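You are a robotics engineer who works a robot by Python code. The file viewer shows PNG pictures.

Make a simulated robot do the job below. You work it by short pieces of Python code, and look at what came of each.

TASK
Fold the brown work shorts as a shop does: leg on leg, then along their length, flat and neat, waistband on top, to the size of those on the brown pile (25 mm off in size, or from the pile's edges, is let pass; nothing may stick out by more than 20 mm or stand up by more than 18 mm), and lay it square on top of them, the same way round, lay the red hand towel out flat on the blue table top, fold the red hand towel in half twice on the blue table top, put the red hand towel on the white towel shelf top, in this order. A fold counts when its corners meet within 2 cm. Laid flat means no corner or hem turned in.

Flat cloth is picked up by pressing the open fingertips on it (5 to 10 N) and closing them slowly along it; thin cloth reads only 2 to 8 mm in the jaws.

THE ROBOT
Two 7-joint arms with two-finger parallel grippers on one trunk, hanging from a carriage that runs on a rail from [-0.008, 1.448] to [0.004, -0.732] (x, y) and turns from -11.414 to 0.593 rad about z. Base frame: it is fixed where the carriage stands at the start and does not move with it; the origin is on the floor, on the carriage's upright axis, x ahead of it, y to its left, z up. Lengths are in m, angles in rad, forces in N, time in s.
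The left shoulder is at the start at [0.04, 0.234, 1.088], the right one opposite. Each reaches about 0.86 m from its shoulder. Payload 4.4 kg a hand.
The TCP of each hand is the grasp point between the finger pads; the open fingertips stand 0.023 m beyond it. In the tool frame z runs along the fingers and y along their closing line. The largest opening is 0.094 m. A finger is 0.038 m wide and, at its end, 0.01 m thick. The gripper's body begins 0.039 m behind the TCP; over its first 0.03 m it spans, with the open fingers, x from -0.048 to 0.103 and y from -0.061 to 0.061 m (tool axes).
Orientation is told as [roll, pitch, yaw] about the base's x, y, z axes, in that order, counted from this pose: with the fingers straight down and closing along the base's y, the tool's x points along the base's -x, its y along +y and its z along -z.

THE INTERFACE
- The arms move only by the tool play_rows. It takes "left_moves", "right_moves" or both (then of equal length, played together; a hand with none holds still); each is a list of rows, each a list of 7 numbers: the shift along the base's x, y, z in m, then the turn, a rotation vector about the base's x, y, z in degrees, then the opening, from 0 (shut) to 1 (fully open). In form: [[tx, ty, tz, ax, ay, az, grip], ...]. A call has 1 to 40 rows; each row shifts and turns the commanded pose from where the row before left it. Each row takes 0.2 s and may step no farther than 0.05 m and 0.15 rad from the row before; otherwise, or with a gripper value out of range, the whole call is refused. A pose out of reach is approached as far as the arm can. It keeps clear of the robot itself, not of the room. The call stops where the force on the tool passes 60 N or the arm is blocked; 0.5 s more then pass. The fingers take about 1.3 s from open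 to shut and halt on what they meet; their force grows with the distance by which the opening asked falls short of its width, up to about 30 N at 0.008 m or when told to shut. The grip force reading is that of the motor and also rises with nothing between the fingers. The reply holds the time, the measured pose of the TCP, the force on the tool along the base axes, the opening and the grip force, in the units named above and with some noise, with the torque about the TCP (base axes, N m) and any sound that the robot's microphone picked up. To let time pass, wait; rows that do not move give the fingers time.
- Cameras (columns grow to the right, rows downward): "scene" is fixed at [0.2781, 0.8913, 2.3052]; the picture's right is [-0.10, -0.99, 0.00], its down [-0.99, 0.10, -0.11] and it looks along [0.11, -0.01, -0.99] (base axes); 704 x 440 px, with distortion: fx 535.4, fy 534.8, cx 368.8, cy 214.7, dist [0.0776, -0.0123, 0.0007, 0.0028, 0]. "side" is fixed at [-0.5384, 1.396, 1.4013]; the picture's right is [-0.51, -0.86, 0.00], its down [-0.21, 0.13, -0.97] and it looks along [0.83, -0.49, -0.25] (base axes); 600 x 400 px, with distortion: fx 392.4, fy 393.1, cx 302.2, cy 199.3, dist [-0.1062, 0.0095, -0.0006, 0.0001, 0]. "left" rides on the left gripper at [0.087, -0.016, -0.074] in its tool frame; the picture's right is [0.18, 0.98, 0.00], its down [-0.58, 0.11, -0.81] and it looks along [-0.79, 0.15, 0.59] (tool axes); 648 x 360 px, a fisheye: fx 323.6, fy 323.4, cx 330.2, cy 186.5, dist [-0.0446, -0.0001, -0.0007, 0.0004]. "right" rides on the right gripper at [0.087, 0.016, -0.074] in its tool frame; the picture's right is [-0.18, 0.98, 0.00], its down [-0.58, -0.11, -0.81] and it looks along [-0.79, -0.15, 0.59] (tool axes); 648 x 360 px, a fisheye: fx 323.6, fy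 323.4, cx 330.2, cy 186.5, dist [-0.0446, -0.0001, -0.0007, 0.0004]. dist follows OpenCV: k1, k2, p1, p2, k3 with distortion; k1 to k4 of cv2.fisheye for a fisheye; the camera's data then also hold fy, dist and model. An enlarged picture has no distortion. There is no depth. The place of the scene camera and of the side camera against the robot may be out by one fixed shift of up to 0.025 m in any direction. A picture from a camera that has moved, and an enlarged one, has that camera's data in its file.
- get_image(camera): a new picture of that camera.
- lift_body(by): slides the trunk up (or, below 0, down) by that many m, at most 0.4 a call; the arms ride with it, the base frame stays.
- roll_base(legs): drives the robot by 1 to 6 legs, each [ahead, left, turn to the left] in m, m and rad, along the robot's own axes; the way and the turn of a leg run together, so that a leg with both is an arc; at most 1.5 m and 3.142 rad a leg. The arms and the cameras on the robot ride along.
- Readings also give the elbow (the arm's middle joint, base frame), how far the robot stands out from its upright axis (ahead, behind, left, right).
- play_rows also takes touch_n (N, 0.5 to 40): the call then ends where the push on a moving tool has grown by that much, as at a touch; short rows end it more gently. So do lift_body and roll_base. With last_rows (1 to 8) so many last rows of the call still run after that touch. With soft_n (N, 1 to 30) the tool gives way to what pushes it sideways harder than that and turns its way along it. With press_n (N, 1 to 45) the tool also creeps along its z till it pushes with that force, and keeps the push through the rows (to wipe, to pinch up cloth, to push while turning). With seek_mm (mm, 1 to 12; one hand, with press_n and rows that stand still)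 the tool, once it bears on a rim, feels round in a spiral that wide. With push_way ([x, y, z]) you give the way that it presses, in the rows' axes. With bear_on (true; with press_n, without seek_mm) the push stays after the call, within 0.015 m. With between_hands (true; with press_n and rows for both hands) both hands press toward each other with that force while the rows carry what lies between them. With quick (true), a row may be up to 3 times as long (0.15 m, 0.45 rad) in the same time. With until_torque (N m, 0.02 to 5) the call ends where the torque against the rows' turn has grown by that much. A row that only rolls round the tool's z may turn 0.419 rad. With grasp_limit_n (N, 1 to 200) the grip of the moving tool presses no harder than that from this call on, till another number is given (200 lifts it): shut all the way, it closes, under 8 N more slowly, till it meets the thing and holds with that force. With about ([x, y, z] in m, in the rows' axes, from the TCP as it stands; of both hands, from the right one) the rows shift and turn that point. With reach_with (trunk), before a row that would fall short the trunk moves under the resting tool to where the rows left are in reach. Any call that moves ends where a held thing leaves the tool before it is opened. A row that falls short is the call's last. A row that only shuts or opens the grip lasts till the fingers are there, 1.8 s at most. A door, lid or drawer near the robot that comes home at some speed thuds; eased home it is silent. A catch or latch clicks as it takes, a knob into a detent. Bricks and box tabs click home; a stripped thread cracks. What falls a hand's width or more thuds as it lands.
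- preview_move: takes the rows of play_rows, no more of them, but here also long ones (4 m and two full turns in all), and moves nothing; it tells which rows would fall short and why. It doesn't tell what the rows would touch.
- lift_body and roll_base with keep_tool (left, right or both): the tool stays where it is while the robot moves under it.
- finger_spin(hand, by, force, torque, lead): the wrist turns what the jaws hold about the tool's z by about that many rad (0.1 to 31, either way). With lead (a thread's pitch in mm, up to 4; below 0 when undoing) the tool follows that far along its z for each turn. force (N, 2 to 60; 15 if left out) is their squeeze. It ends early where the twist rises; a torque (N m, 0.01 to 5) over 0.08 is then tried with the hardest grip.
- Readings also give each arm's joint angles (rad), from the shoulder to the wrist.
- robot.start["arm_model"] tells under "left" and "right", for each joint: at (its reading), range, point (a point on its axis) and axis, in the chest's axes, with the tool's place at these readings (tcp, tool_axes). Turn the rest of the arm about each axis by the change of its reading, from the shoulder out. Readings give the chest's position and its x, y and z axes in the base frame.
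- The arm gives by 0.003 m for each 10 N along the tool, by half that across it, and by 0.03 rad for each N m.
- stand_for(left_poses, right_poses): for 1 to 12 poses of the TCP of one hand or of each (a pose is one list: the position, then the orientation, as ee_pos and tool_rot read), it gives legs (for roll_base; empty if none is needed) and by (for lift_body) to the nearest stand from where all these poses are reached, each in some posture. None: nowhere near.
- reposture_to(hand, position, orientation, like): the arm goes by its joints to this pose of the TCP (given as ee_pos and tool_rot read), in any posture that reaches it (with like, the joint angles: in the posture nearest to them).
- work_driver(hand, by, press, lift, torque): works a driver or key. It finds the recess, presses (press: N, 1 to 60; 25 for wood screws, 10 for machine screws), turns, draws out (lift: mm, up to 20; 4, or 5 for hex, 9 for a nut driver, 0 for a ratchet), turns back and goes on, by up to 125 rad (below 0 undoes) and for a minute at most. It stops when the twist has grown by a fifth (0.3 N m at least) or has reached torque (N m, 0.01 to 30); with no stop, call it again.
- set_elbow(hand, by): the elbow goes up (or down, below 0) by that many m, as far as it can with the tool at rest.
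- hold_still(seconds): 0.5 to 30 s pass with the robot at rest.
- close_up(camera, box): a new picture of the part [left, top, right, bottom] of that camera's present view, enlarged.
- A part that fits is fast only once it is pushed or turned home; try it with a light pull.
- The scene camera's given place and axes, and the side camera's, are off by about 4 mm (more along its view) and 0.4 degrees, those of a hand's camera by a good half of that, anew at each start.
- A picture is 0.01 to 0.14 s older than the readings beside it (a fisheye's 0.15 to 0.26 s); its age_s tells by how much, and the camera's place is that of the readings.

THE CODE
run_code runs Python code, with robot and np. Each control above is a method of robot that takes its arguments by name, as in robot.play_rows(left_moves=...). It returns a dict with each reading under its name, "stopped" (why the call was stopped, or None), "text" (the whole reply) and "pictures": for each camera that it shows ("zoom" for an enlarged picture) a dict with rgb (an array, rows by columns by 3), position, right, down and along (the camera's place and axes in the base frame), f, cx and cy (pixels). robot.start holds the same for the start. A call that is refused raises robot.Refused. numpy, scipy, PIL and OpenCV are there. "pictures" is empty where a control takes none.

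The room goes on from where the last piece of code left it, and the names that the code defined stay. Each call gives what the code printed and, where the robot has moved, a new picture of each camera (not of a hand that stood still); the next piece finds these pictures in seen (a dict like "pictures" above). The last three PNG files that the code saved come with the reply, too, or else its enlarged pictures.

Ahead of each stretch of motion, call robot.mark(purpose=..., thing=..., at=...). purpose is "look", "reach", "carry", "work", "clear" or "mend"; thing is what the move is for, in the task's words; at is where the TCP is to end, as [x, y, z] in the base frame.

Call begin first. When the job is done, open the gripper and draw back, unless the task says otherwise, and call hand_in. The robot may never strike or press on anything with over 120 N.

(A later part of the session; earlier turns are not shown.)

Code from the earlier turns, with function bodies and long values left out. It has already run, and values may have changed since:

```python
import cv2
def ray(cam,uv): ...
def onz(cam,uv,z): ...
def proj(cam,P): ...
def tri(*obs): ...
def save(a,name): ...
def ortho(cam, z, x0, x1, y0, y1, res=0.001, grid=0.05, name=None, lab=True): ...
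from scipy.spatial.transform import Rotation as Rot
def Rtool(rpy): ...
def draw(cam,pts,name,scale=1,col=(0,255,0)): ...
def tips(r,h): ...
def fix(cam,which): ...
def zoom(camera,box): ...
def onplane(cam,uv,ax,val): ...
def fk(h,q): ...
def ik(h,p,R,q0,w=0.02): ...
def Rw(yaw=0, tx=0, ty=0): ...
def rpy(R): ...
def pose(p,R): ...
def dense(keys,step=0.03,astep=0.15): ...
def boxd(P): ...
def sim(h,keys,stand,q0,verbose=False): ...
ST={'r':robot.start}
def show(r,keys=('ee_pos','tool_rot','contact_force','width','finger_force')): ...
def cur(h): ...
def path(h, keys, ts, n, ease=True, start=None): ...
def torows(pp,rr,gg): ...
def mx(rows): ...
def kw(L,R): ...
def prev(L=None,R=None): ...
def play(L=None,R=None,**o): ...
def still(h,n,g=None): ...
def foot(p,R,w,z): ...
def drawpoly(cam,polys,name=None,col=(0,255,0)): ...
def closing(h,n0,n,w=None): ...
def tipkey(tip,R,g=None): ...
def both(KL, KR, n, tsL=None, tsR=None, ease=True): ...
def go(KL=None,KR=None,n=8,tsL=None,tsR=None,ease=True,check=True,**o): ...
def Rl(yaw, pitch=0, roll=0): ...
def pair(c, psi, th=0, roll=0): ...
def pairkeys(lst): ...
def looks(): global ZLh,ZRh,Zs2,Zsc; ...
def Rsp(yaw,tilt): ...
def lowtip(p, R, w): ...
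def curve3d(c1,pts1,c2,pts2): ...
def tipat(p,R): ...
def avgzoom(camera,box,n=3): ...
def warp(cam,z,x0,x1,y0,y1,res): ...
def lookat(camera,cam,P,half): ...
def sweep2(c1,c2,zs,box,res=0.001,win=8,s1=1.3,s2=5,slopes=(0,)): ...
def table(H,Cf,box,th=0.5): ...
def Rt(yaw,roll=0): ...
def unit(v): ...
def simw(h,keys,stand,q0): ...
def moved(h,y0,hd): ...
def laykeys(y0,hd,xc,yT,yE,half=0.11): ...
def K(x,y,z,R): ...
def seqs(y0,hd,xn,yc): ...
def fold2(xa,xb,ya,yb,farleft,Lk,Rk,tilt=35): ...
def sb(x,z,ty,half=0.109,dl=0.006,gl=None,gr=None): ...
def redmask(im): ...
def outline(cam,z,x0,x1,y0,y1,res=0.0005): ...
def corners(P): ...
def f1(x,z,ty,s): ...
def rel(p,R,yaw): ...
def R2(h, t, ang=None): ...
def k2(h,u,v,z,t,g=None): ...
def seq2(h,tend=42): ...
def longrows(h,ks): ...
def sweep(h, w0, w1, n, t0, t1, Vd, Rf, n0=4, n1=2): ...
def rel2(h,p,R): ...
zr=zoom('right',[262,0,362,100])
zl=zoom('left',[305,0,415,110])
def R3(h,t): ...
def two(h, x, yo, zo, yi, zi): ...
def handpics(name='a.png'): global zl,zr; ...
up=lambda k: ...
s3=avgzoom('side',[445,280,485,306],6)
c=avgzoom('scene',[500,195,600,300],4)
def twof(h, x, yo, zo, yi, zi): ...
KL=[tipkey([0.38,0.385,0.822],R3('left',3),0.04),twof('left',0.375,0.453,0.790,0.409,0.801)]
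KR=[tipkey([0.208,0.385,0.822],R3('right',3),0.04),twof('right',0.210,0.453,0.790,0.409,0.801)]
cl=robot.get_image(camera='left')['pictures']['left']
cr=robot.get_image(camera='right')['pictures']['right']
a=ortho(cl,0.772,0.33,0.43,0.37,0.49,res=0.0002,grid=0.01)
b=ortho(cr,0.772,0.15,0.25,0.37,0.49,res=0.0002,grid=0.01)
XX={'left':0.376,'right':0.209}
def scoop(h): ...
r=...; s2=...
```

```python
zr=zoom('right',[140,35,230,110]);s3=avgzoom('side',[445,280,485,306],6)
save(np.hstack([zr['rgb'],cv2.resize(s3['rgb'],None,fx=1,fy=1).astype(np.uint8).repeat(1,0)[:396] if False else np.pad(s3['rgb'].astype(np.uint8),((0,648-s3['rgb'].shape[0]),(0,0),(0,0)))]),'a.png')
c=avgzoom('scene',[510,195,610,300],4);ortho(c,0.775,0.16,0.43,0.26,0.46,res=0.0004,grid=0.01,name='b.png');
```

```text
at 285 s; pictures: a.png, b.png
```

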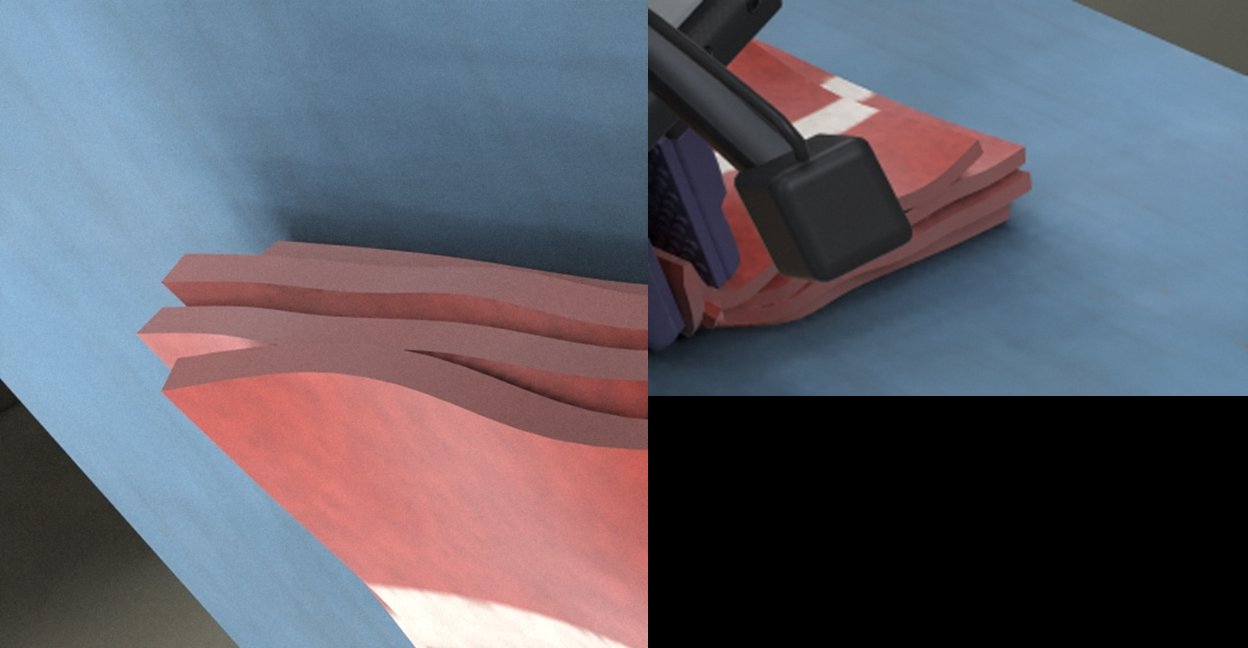

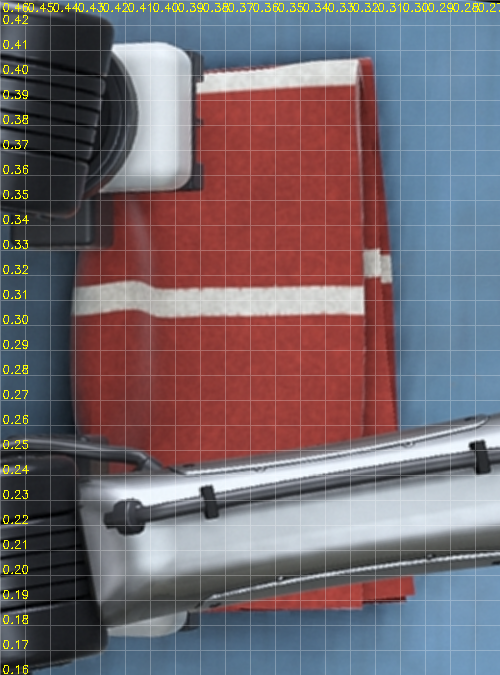

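```python
print('L4',tri((zr,(170,375)),(s3,(980-648,146))))
print('L3',tri((zr,(150,320)),(s3,(1025-648,154))))
print('L2',tri((zr,(174,268)),(s3,(1031-648,181))))
print('L1',tri((zr,(268,250)),(s3,(1011-648,211))),onz(zr,(278,242),0.760),onz(s3,(1011-648,218),0.760))
```

```text
L4 (array([0.1841, 0.3251, 0.7914]), [0.0012, 0.0012])
L3 (array([0.1886, 0.3006, 0.7808]), [0.0012, 0.0012])
L2 (array([0.1851, 0.3027, 0.776 ]), [0.001, 0.001])
L1 (array([0.1872, 0.3062, 0.768 ]), [0.0011, 0.0011]) [0.1912 0.2946 0.76  ] [0.1955 0.2936 0.76  ]
at 285 s; pictures: none, as the robot has not moved
```

```python
pl,Ra,_=cur('left');pr,Rb,_=cur('right')
tl=pl+Ra[:,2]*0.023;tr=pr+Rb[:,2]*0.023;print(tl,tr)
HF=np.linalg.norm((tl-tr)[:2])/2;print(HF)
def pk(c,ang,t,gl=None,gr=None,dl=0,dr=0):
    # ang: turn of the pair about z (0: left hand on +x, fingers toward -y); t: lean of the fingers toward the towel
    Rz=Rot.from_euler('z',ang,degrees=True).as_matrix();u=Rz@[1,0,0];f=Rz@[0,-1,0];c=np.array(c,float)
    return tipkey(c+u*HF+f*dl,R2('left',-t,ang),gl),tipkey(c-u*HF+f*dr,R2('right',-t,ang),gr)
c0=(tl+tr)/2;b=ST['r']['robot x, y, heading'];hd=b[2]
cE=np.array([b[0]+0.42*np.cos(hd),b[1]+0.42*np.sin(hd),1.015]);aE=90+np.degrees(hd)
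ks=[pk(c0+[0,-0.012,0.035],0,31),pk(c0+[0.004,-0.045,0.09],0,31),pk(c0+[0.015,-0.065,0.145],6,31)]
ca=c0+[0.015,-0.065,0.145]
for s in(0.2,0.4,0.6,0.8,1): ks.append(pk(ca+(cE-ca)*s,6+(aE-6)*s,31))
KL=[k[0] for k in ks];KR=[k[1] for k in ks]
robot.mark(purpose='carry',thing='red hand towel',at=KR[-1][0].tolist())
r=go(KL,KR,n=26,tsL=[0.14,0.3,0.44,0.552,0.664,0.776,0.888,1])
handpics('a.png');s2=avgzoom('side',[360,190,510,290],3);save(s2['rgb'],'b.png')
```

```text
[0.3767 0.4113 0.7707] [0.2099 0.4127 0.7705]
0.0834196236212218
t 290.8 stopped None
  left [0.4141, 0.4397, 1.0317] [0.541, 0.007, -1.829] [-2.0, -2.7, 0.7] 0.0097 21.2 q [1.045, 0.557, -1.41, 2.314, 0.6, -1.803, -0.014] el [0.422, 0.771, 1.119]
  right [0.3708, 0.2772, 1.0323] [-0.539, -0.002, 1.307] [-1.1, -0.7, -0.6] 0.0085 22.7 q [1.831, 0.367, -2.238, 2.314, 0.824, -1.244, 0.602] el [0.287, 0.029, 1.356]
  base [-0.0013, 0.4641, -0.26] chest [-0.0027, 0.4631, 1.2821]
   ["left joints allow a turn about the tool's z of: [3.84, -3.316]", "right joints allow a turn about the tool's z of: [3.316, -3.84]"]
at 292 s; pictures: scene, right, left, side, a.png, b.png
```

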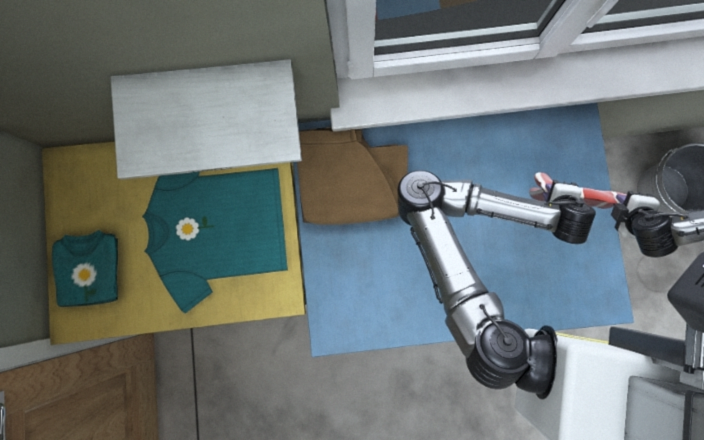

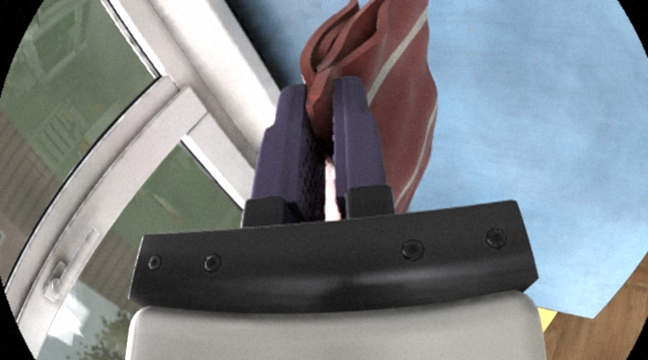

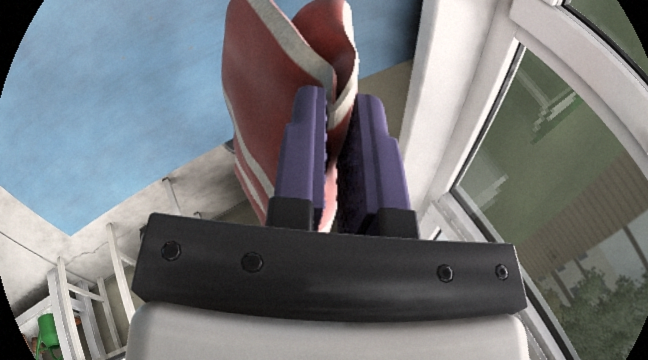

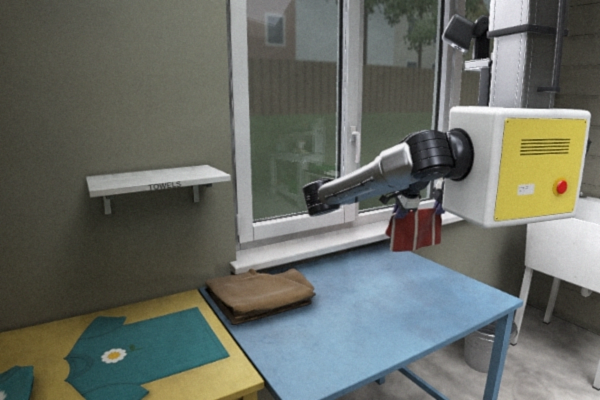

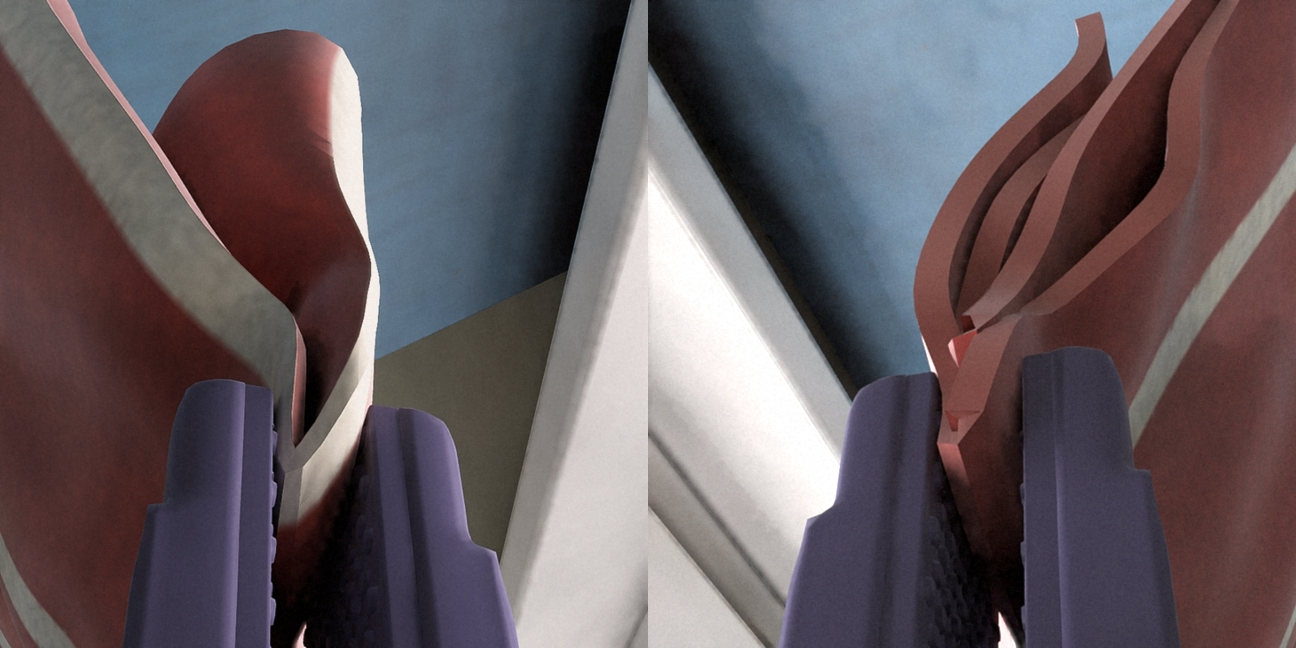

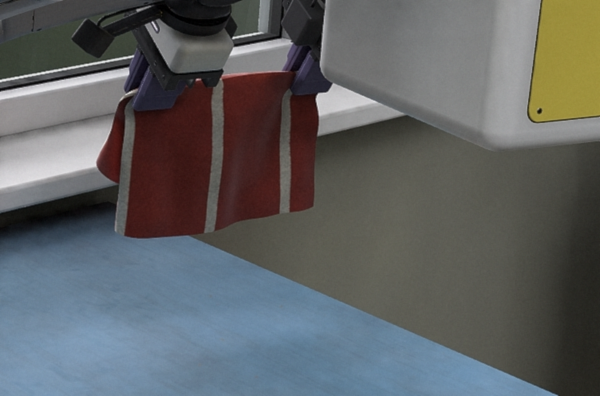

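```python
robot.mark(purpose='carry',thing='red hand towel',at=[0.40,1.207,1.36])
r=show(robot.lift_body(by=0.33))
if not r['stopped']:
    b=r['robot x, y, heading'];d=1.205-b[1];turn=-b[2];a=b[2]+turn/2
    r=show(robot.roll_base(legs=[[float(d*np.sin(a)),float(d*np.cos(a)),float(turn)]]))
```

```text
t 296.1 stopped None
  left [0.4144, 0.4395, 1.3607] [0.541, 0.009, -1.829] [1.3, -3.3, 0.3] 0.0097 21.2 q [1.051, 0.557, -1.415, 2.313, 0.602, -1.801, -0.01] el [0.423, 0.77, 1.449]
  right [0.3708, 0.2776, 1.3616] [-0.538, 0.0, 1.307] [0.3, 0.0, -1.2] 0.0085 22.3 q [1.834, 0.365, -2.238, 2.314, 0.829, -1.244, 0.602] el [0.287, 0.03, 1.686]
  base [-0.0013, 0.4641, -0.26] chest [-0.0027, 0.4633, 1.6111]
t 300.3 stopped None
  left [0.4015, 1.3014, 1.3614] [0.541, 0.009, -1.569] [1.5, -3.5, -0.5] 0.0097 20.7 q [1.051, 0.557, -1.414, 2.316, 0.604, -1.803, -0.01] el [0.325, 1.623, 1.449]
  right [0.402, 1.1335, 1.3618] [-0.536, -0.002, 1.567] [-0.3, 0.4, -0.7] 0.0085 22.5 q [1.831, 0.368, -2.234, 2.313, 0.831, -1.244, 0.597] el [0.385, 0.871, 1.685]
  base [-0.0075, 1.2182, 0.001] chest [-0.0069, 1.2165, 1.6112]
at 300 s; pictures: scene, right, left, side
```

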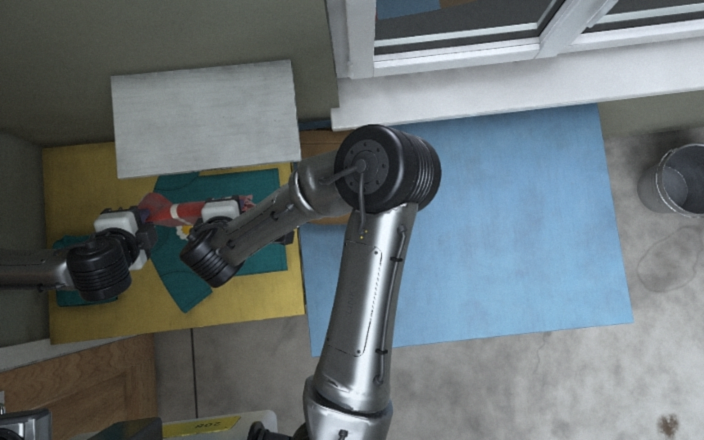

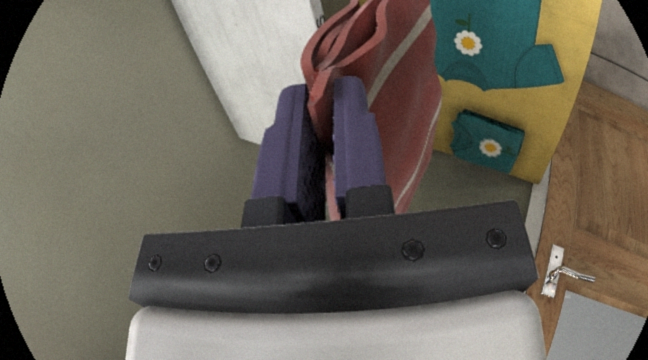

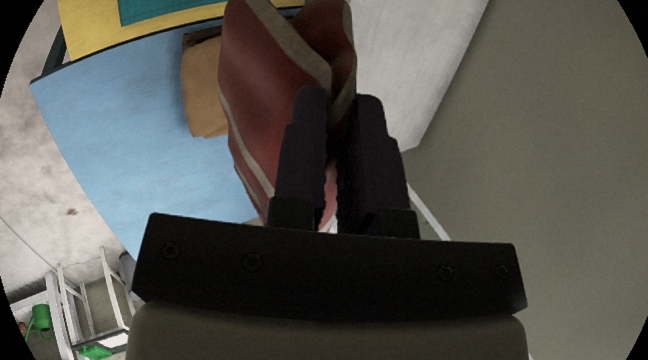

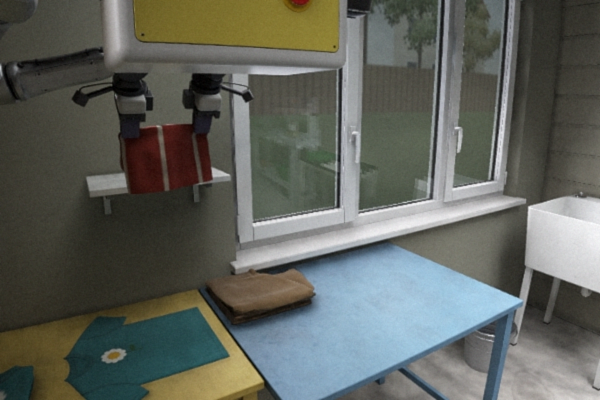

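```python
sa=avgzoom('side',[78,110,238,215],4);save(sa['rgb'],'a.png')
ca=avgzoom('scene',[100,50,320,240],3);save(ca['rgb'],'b.png')
zl=zoom('left',[350,90,450,190]);zr=zoom('right',[200,90,300,190]);save(np.hstack([np.clip(zl['rgb']*1.6,0,255).astype(np.uint8),zr['rgb']]),'c.png')
```

```text
at 302 s; pictures: a.png, b.png, c.png
```

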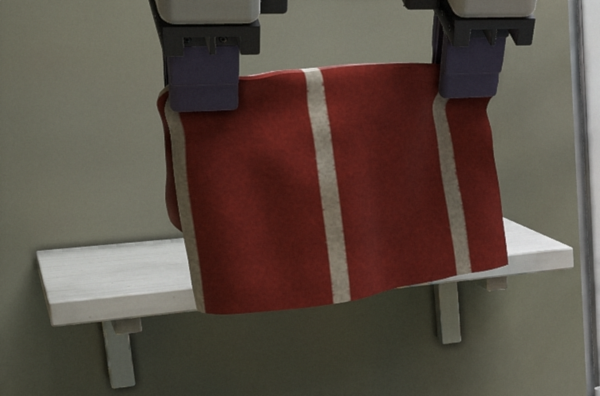

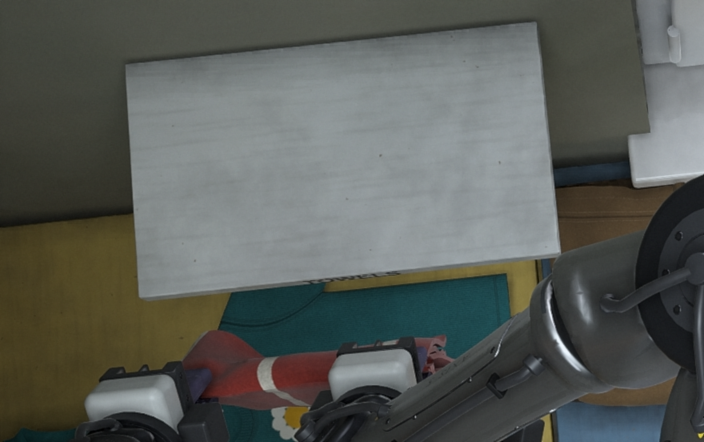

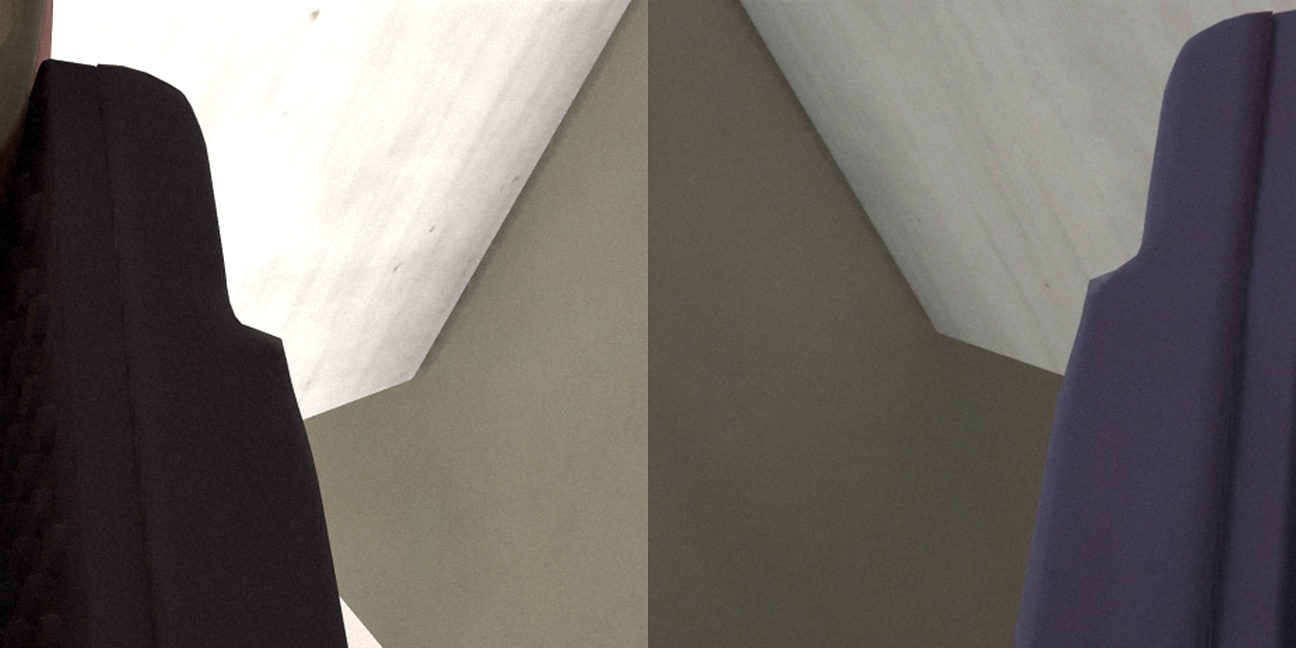

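```python
print('rear right',tri((zl,(413,379)),(ca,(536,22))),'rear left',tri((zr,(938-648,332)),(ca,(125,64))),tri((zr,(938-648,332)),(ca,(125,64)),(sa,(36,251))))
print('front left',tri((ca,(139,297)),(sa,(50,305))),'front right',tri((ca,(559,252)),(sa,(573,247))))
for uv in[(205,313),(342,303),(508,264)]: print([onplane(sa,uv,0,x).round(3) for x in(0.39,0.41)])
print('upper half',onplane(sa,(180,230),0,0.44).round(3))
pl,Ra,_=cur('left');pr,Rb,_=cur('right');print(pl+Ra[:,2]*0.023,pr+Rb[:,2]*0.023)
```

```text
rear right (array([0.7419, 1.02  , 1.2024]), [0.002, 0.002]) rear left (array([0.742 , 1.3986, 1.1984]), [0.0012, 0.0012]) (array([0.7428, 1.3986, 1.1957]), [0.0023, 0.0021, 0.0034])
front left (array([0.5229, 1.3974, 1.1931]), [0.0033, 0.0033]) front right (array([0.5243, 1.0174, 1.1955]), [0.0006, 0.0006])
[array([0.39 , 1.311, 1.203]), array([0.41 , 1.309, 1.199])]
[array([0.39 , 1.228, 1.2  ]), array([0.41 , 1.224, 1.195])]
[array([0.39 , 1.114, 1.215]), array([0.41 , 1.108, 1.21 ])]
upper half [0.44  1.316 1.249]
[0.4133 1.3016 1.3417] [0.4137 1.1335 1.342 ]
at 302 s; pictures: none, as the robot has not moved
```

```python
YS=1.2075
ks=[pk([0.47,1.215,1.366],90,31),pk([0.60,YS,1.370],90,33),pk([0.700,YS,1.356],90,35)]
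KL=[k[0] for k in ks];KR=[k[1] for k in ks]
ks2=[pk([0.694,YS,1.336],90,33),pk([0.662,YS,1.306],90,26),pk([0.615,YS,1.262],90,16),pk([0.578,YS,1.230],90,8),pk([0.560,YS,1.219],90,5)]
robot.mark(purpose='carry',thing='red hand towel onto the white towel shelf',at=ks2[-1][1][0].tolist())
L=longrows('left',KL+[k[0] for k in ks2]);R=longrows('right',KR+[k[1] for k in ks2])
for x in L+R:x[6]=0.0
t=robot.preview_move(left_moves=L,right_moves=R)['text'];print(t)
if 'every row' in t:
    r=go(KL,KR,n=14,tsL=[0.25,0.62,1])
    sa=avgzoom('side',[78,110,238,215],2);save(sa['rgb'],'a.png')
```

```text
every row is in reach
t 305.0 stopped None
  left [0.687, 1.2915, 1.3746] [0.607, 0.0, -1.571] [0.4, -5.1, 1.4] 0.0095 21.0 q [1.23, 0.312, -1.302, 1.314, 0.714, -1.288, -0.567] el [0.38, 1.538, 1.497]
  right [0.6868, 1.1242, 1.3745] [-0.614, 0.0, 1.573] [-1.6, -0.1, -0.4] 0.0085 22.7 q [1.717, 0.286, -2.143, 1.346, 1.168, -0.834, -0.216] el [0.399, 0.903, 1.648]
  base [-0.0075, 1.2186, 0.001] chest [-0.0068, 1.2169, 1.6117]
   ["left joints allow a turn about the tool's z of: [2.793, -4.363]", "right joints allow a turn about the tool's z of: [4.538, -2.793]"]
at 305 s; pictures: scene, right, left, side, a.png
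```

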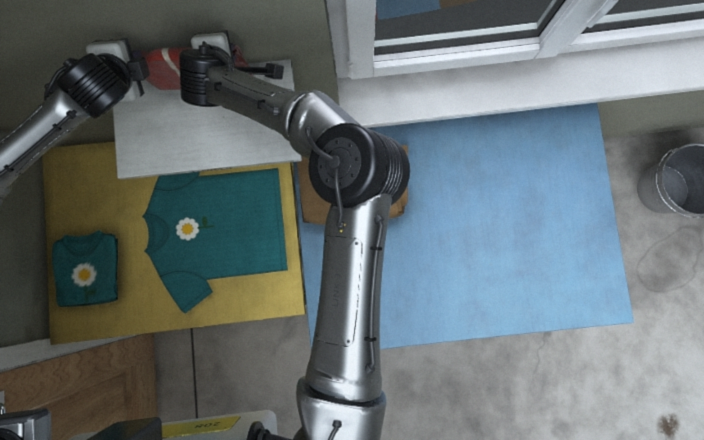

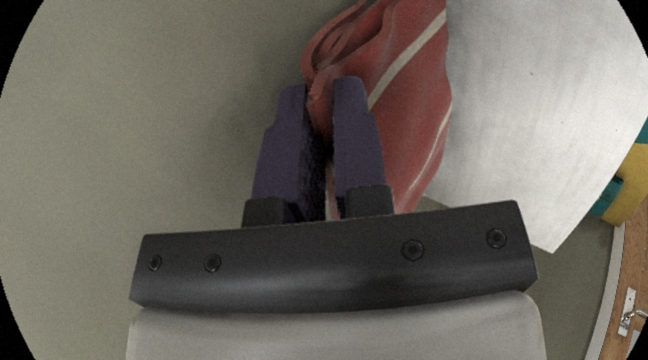

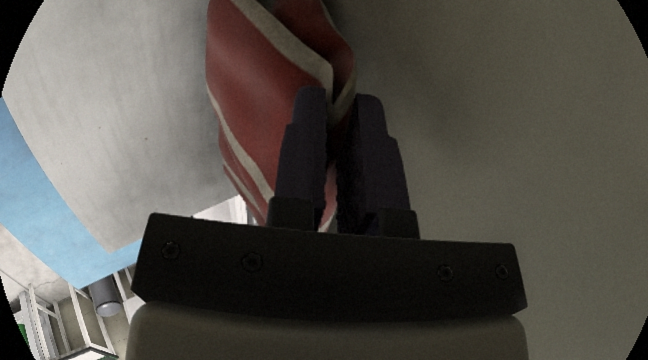

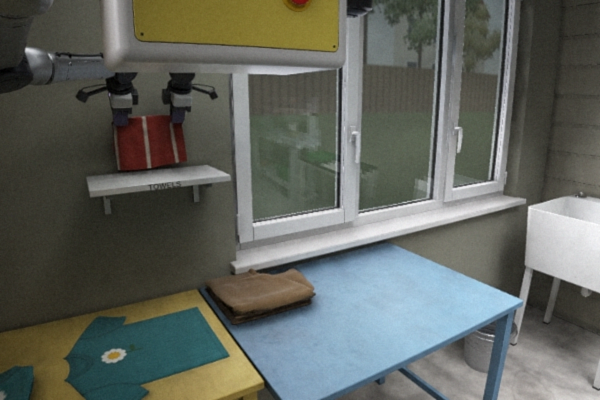

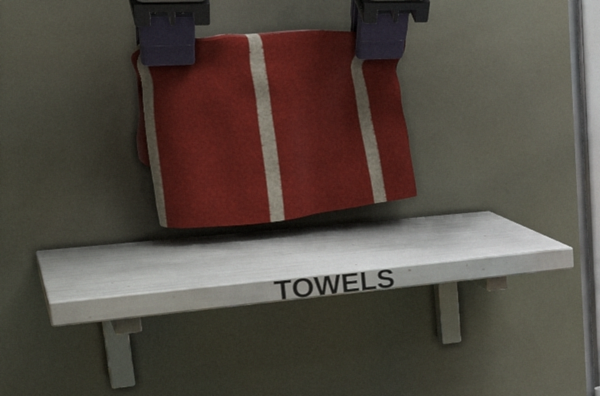

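```python
ks2=[pk([0.696,YS,1.338],90,34),pk([0.673,YS,1.320],90,29),pk([0.638,YS,1.292],90,22),pk([0.597,YS,1.255],90,14),pk([0.564,YS,1.229],90,8),pk([0.547,YS,1.220],90,5)]
KL=[k[0] for k in ks2];KR=[k[1] for k in ks2]
robot.mark(purpose='carry',thing='red hand towel onto the white towel shelf',at=KR[-1][0].tolist())
r=go(KL,KR,n=20,tsL=[0.1,0.24,0.45,0.7,0.9,1])
sa=avgzoom('side',[78,130,238,215],3);save(sa['rgb'],'a.png')
ca=avgzoom('scene',[110,50,310,190],3);save(ca['rgb'],'b.png')
zl=zoom('left',[290,0,530,180]);zr=zoom('right',[120,0,360,180]);save(np.hstack([zl['rgb'],zr['rgb']]),'c.png')
```

```text
t 309.4 stopped None
  left [0.5463, 1.2903, 1.2459] [0.096, 0.003, -1.573] [2.1, -0.9, 6.2] 0.0092 25.5 q [1.031, 0.37, -1.342, 1.475, 0.988, -1.494, -0.515] el [0.346, 1.559, 1.432]
  right [0.5462, 1.1245, 1.2448] [-0.084, 0.003, 1.569] [0.7, -1.1, 2.5] 0.0079 23.6 q [1.559, 0.319, -2.168, 1.492, 1.513, -0.944, -0.347] el [0.397, 0.89, 1.589]
  base [-0.0075, 1.2186, 0.001] chest [-0.0063, 1.2169, 1.6107]
   ["left joints allow a turn about the tool's z of: [2.618, -4.363]", "right joints allow a turn about the tool's z of: [3.316, -2.618]"]
at 309 s; pictures: scene, right, left, side, a.png, b.png, c.png
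```

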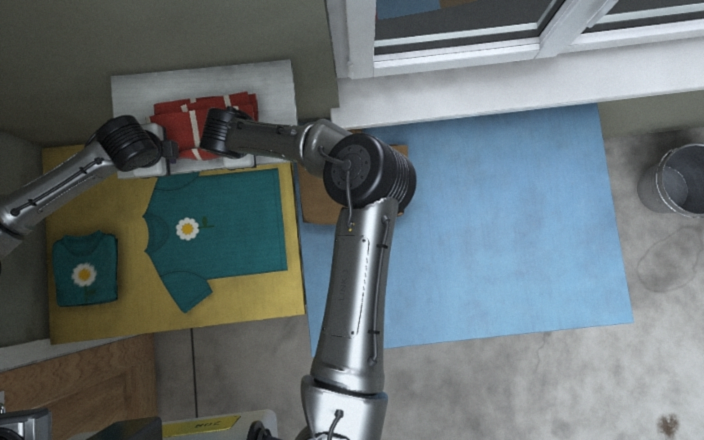

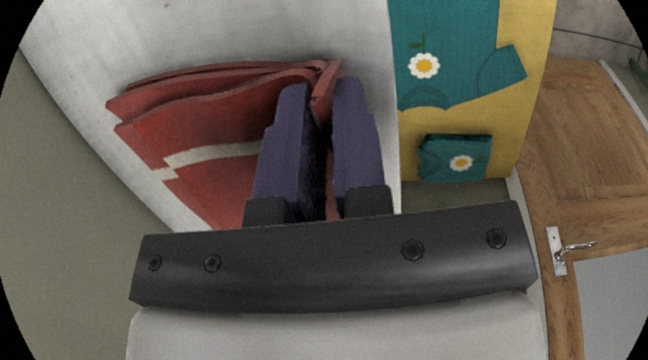

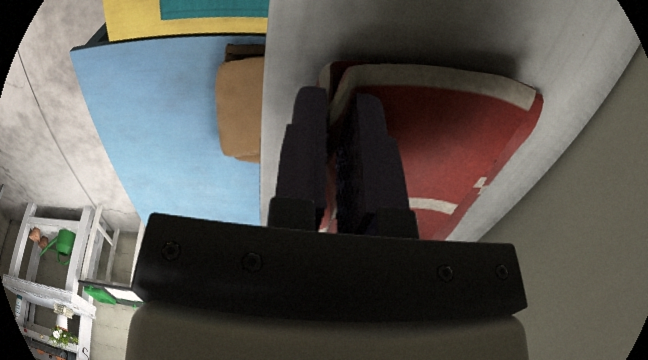

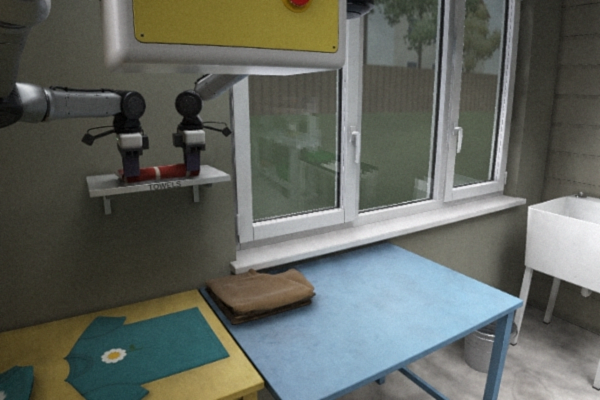

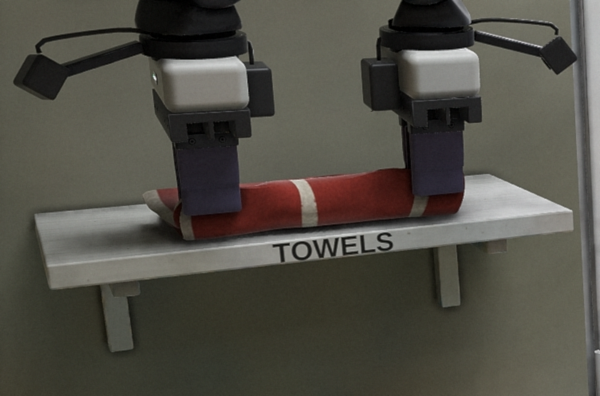

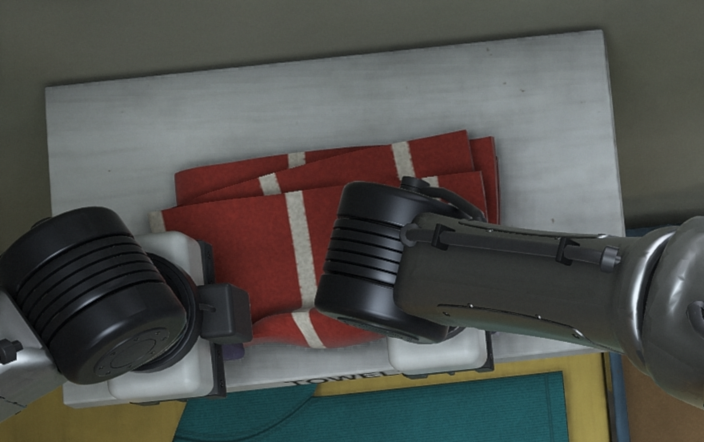

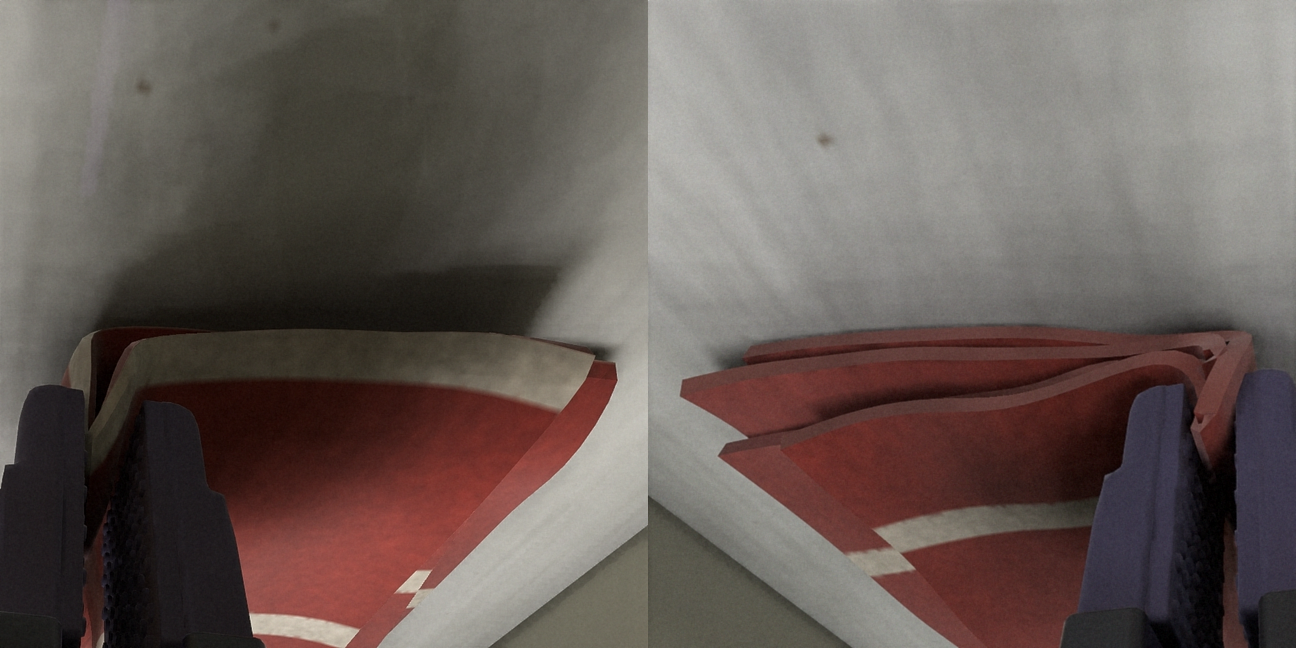

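```python
ortho(ca,1.208,0.50,0.76,1.05,1.37,res=0.0004,grid=0.01,name='a.png')
print('L4',tri((zr,(782-648,438)),(ca,(481,172))))
print('L3',tri((zr,(724-648,450)),(ca,(466,130))))
print('L2',tri((zr,(684-648,388)),(ca,(493,137))))
print('L1',tri((zr,(747-648,354)),(ca,(499,163))))
print('left top',tri((zl,(596,355)),(ca,(151,213))),'left bottom',tri((zl,(615,365)),(ca,(175,173))))
print('spots',tri((zl,(143,87)),(zr,(825-648,140))))
for z in(1.195,1.2): print(onz(zl,(143,87),z),onz(zr,(825-648,140),z),onz(ca,(554,221),z))
```

```text
L4 (array([0.6425, 1.1054, 1.2223]), [0.0005, 0.0005])
L3 (array([0.6765, 1.1154, 1.2103]), [0.0006, 0.0006])
L2 (array([0.6699, 1.098 , 1.2099]), [0.0007, 0.0007])
L1 (array([0.6539, 1.096 , 1.2039]), [0.0001, 0.0001])
left top (array([0.6384, 1.3241, 1.2237]), [0.0014, 0.0014]) left bottom (array([0.6695, 1.3126, 1.205 ]), [0.0001, 0.0001])
spots (array([0.6846, 1.1901, 0.9546]), [0.1171, 0.1171])
[0.5502 1.344  1.195 ] [0.612  1.0647 1.195 ] [0.613  1.0638 1.195 ]
[0.5491 1.3453 1.2   ] [0.6083 1.0636 1.2   ] [0.6115 1.0631 1.2   ]
at 309 s; pictures: a.png
```

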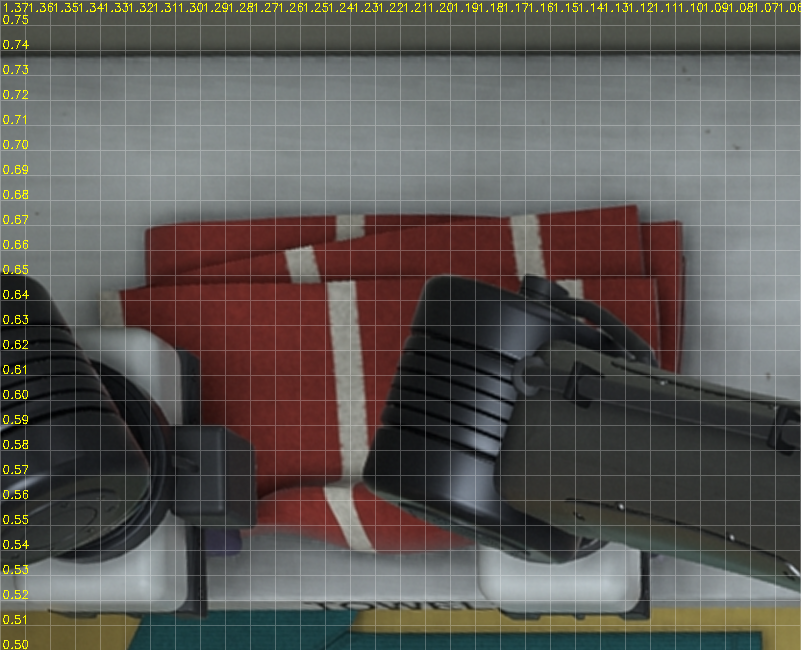

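```python
ZS=1.1945
def pads(h,y,xo,zo,xi,zi):
    # near (outer) pad edge and far (inner) pad edge, closing along x
    t=np.degrees(np.arctan2(zi-zo,xi-xo));return tipkey([(xo+xi)/2,y,(zo+zi)/2],R2(h,-t,90),float(np.hypot(xi-xo,zi-zo)))
def krows(h,ks):
    p,R,g=cur(h);rows=[]
    for k in ks:
        rows.append(list(map(float,np.r_[k[0]-p,np.degrees(Rot.from_matrix(k[1]@R.T).as_rotvec()),min(1,k[2]/0.094)])));p,R=k[0],k[1]
    return rows
yl=1.2903
ks=[pads('left',yl,0.5440,1.2185,0.5530,1.2195),pads('left',yl,0.5440,1.2140,0.5530,1.2155)]
ks=[(k[0],k[1],0.0) for k in ks]
k=pads('left',yl,0.5440,1.2125,0.5535,1.2143);ks.append((k[0],k[1],0.0095))
for i in range(1,9):
    s=i/8;ks.append(pads('left',yl,0.5440,1.2125-0.0085*min(1,s*1.5),0.5535+0.030*s,1.2143-0.003*min(1,s*3)))
L=krows('left',ks);print(np.round(L,4))
robot.mark(purpose='mend',thing='upper half of the red hand towel',at=ks[-1][0].tolist())
r=play(L,None)
def shelfpics():
    global ca,zl,zr
    ca=avgzoom('scene',[130,70,290,180],3);ortho(ca,1.208,0.50,0.74,1.06,1.36,res=0.0004,grid=0.01,name='a.png');save(ca['rgb'],'b.png')
    zl=zoom('left',[270,0,510,180]);zr=zoom('right',[120,0,360,180]);save(np.hstack([np.clip(zl['rgb']*1.4,0,255).astype(np.uint8),zr['rgb']]),'c.png')
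shelfpics()
```

```text
[[-0.0003  0.     -0.004  -0.1728 -0.8396  0.125   0.    ]
 [-0.0012  0.     -0.0044 -0.     -3.1221  0.      0.    ]
 [-0.0003  0.     -0.0014 -0.     -1.2665 -0.      0.1011]
 [ 0.0023  0.     -0.0013  0.      1.0125 -0.      0.143 ]
 [ 0.0021  0.     -0.0013  0.      0.5685  0.      0.1832]
 [ 0.0016  0.     -0.0012 -0.     -0.6445 -0.      0.224 ]
 [ 0.001   0.     -0.001  -0.     -2.1347  0.      0.2664]
 [ 0.0013  0.     -0.0009 -0.     -1.5472  0.      0.309 ]
 [ 0.0021  0.     -0.0002  0.      0.6235 -0.      0.3492]
 [ 0.0024  0.      0.0001  0.      1.3098  0.      0.3882]
 [ 0.0023  0.      0.0001  0.      1.0702 -0.      0.4273]]
t 311.9 stopped None
  left [0.5579, 1.2901, 1.2304] [0.187, -0.005, -1.573] [-5.2, -3.8, 8.0] 0.0398 0.1 q [1.011, 0.368, -1.356, 1.457, 0.895, -1.412, -0.506] el [0.342, 1.558, 1.425]
  right [0.5459, 1.1246, 1.2448] [-0.084, 0.004, 1.567] [-1.0, -0.2, 2.7] 0.0079 23.8 q [1.559, 0.319, -2.166, 1.492, 1.513, -0.944, -0.347] el [0.397, 0.89, 1.588]
  base [-0.0075, 1.2186, 0.001] chest [-0.0064, 1.2169, 1.6107]
   ["left joints allow a turn about the tool's z of: [2.618, -4.363]"]
at 312 s; pictures: scene, left, side, a.png, b.png, c.png
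```

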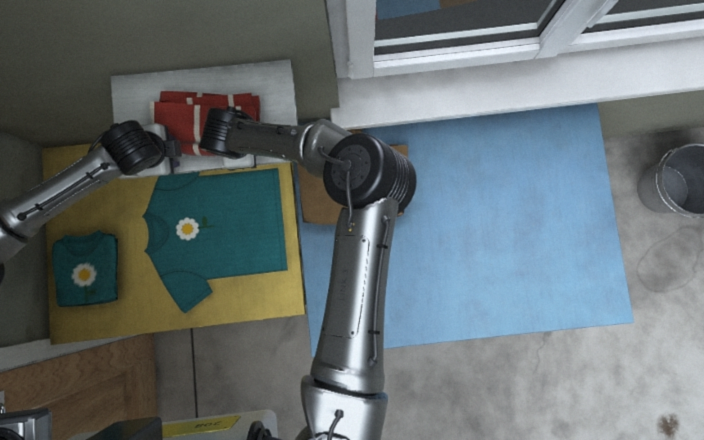

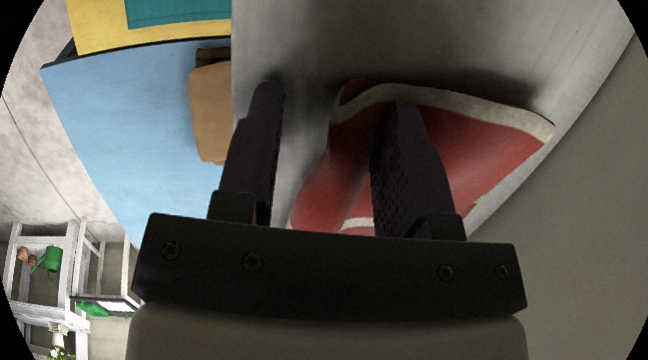

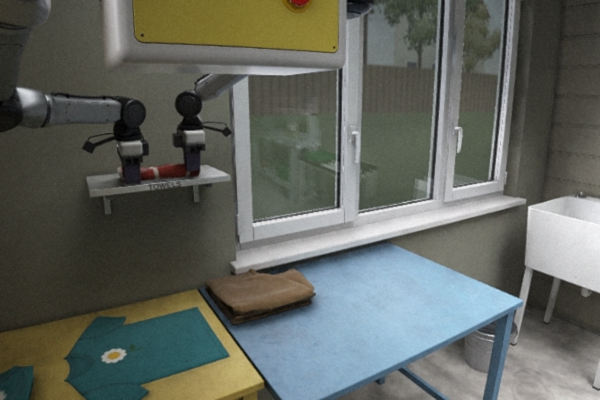

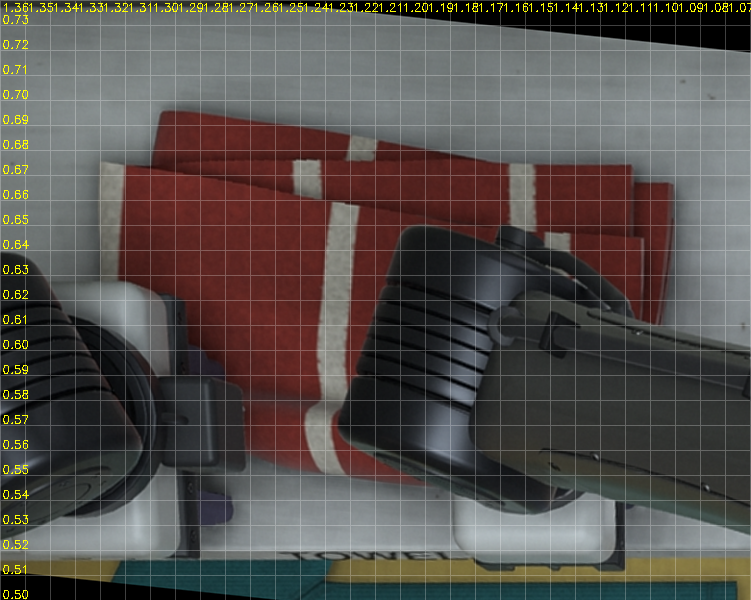

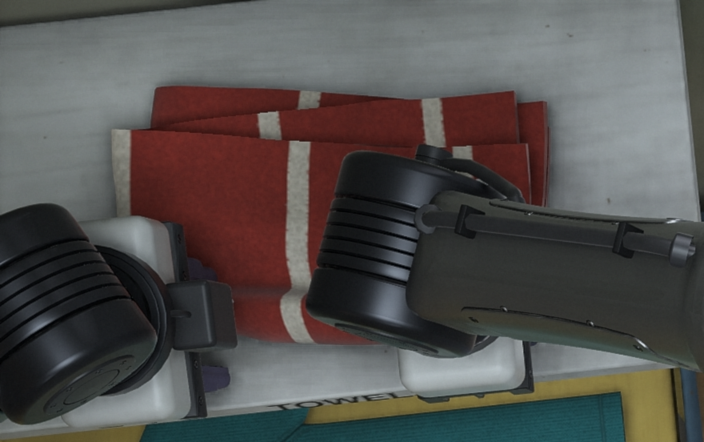

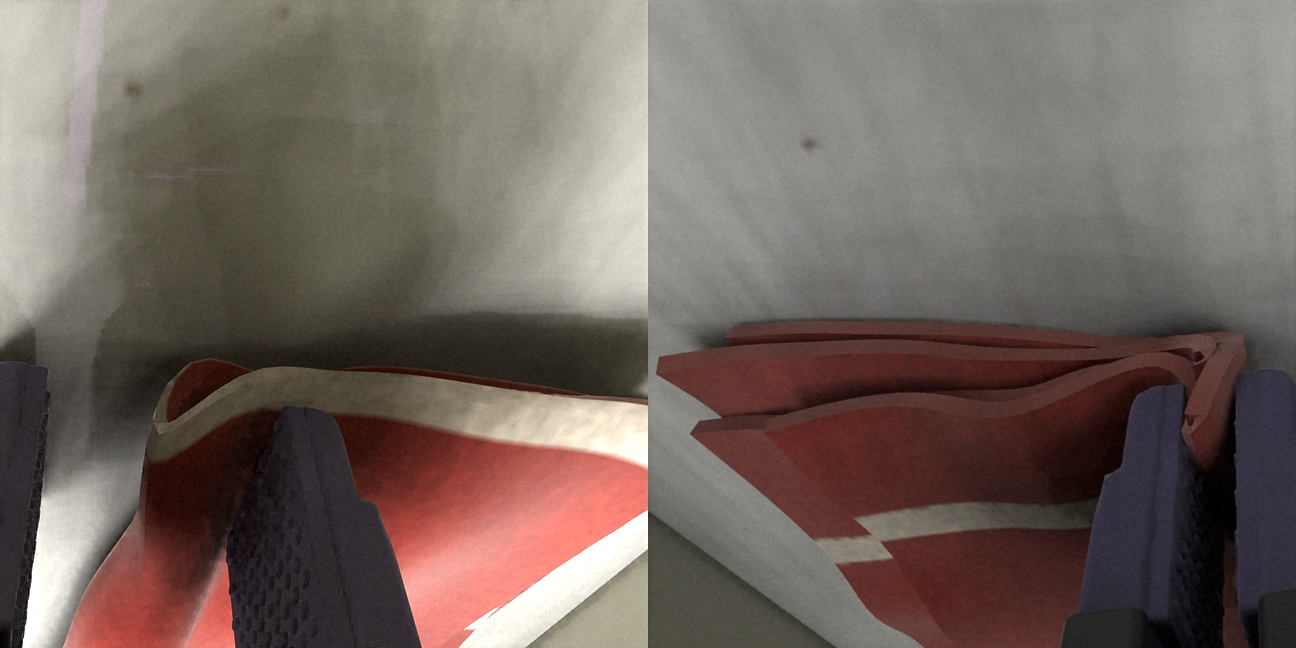

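```python
def padsv(h,far,zf,d,zn,psi):
    # far pad edge at xy 'far', height zf; near pad edge d behind it along heading psi (deg), height zn
    u=np.array([np.cos(np.radians(psi)),np.sin(np.radians(psi))]);c=np.array(far)-u*d/2
    t=np.degrees(np.arctan2(zn-zf,d));return tipkey([c[0],c[1],(zf+zn)/2],R2(h,t,90+psi),float(np.hypot(d,zn-zf)))
pl,Ra,g=cur('left')
robot.mark(purpose='mend',thing='upper half of the red hand towel',at=padsv('left',(0.662,1.286),1.236,0.088,1.246,-10)[0].tolist())
KL=[(pl+[-0.023,0,0],Ra,g*0.094),(pl+[-0.023,0,0.012],Ra,g*0.094),(pl+[-0.005,0,0.040],R2('left',-4,88),0.06),padsv('left',(0.662,1.286),1.236,0.088,1.246,-10)]
r=go(KL,None,n=16,tsL=[0.3,0.42,0.62,1])
shelfpics()
```

```text
t 315.5 stopped None
  left [0.6213, 1.2939, 1.262] [-0.124, 0.0, -1.74] [-0.1, -4.1, 1.4] 0.0887 0.0 q [1.157, 0.159, -1.299, 0.913, 1.192, -1.58, -1.025] el [0.379, 1.481, 1.468]
  right [0.5455, 1.1245, 1.2446] [-0.082, 0.003, 1.569] [-0.6, -1.4, 3.0] 0.0079 24.0 q [1.559, 0.319, -2.168, 1.492, 1.515, -0.944, -0.349] el [0.397, 0.89, 1.589]
  base [-0.0075, 1.2186, 0.001] chest [-0.0066, 1.2169, 1.6107]
   ["left joints allow a turn about the tool's z of: [1.92, -4.189]"]
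at 315 s; pictures: scene, left, side, a.png, b.png, c.png
```

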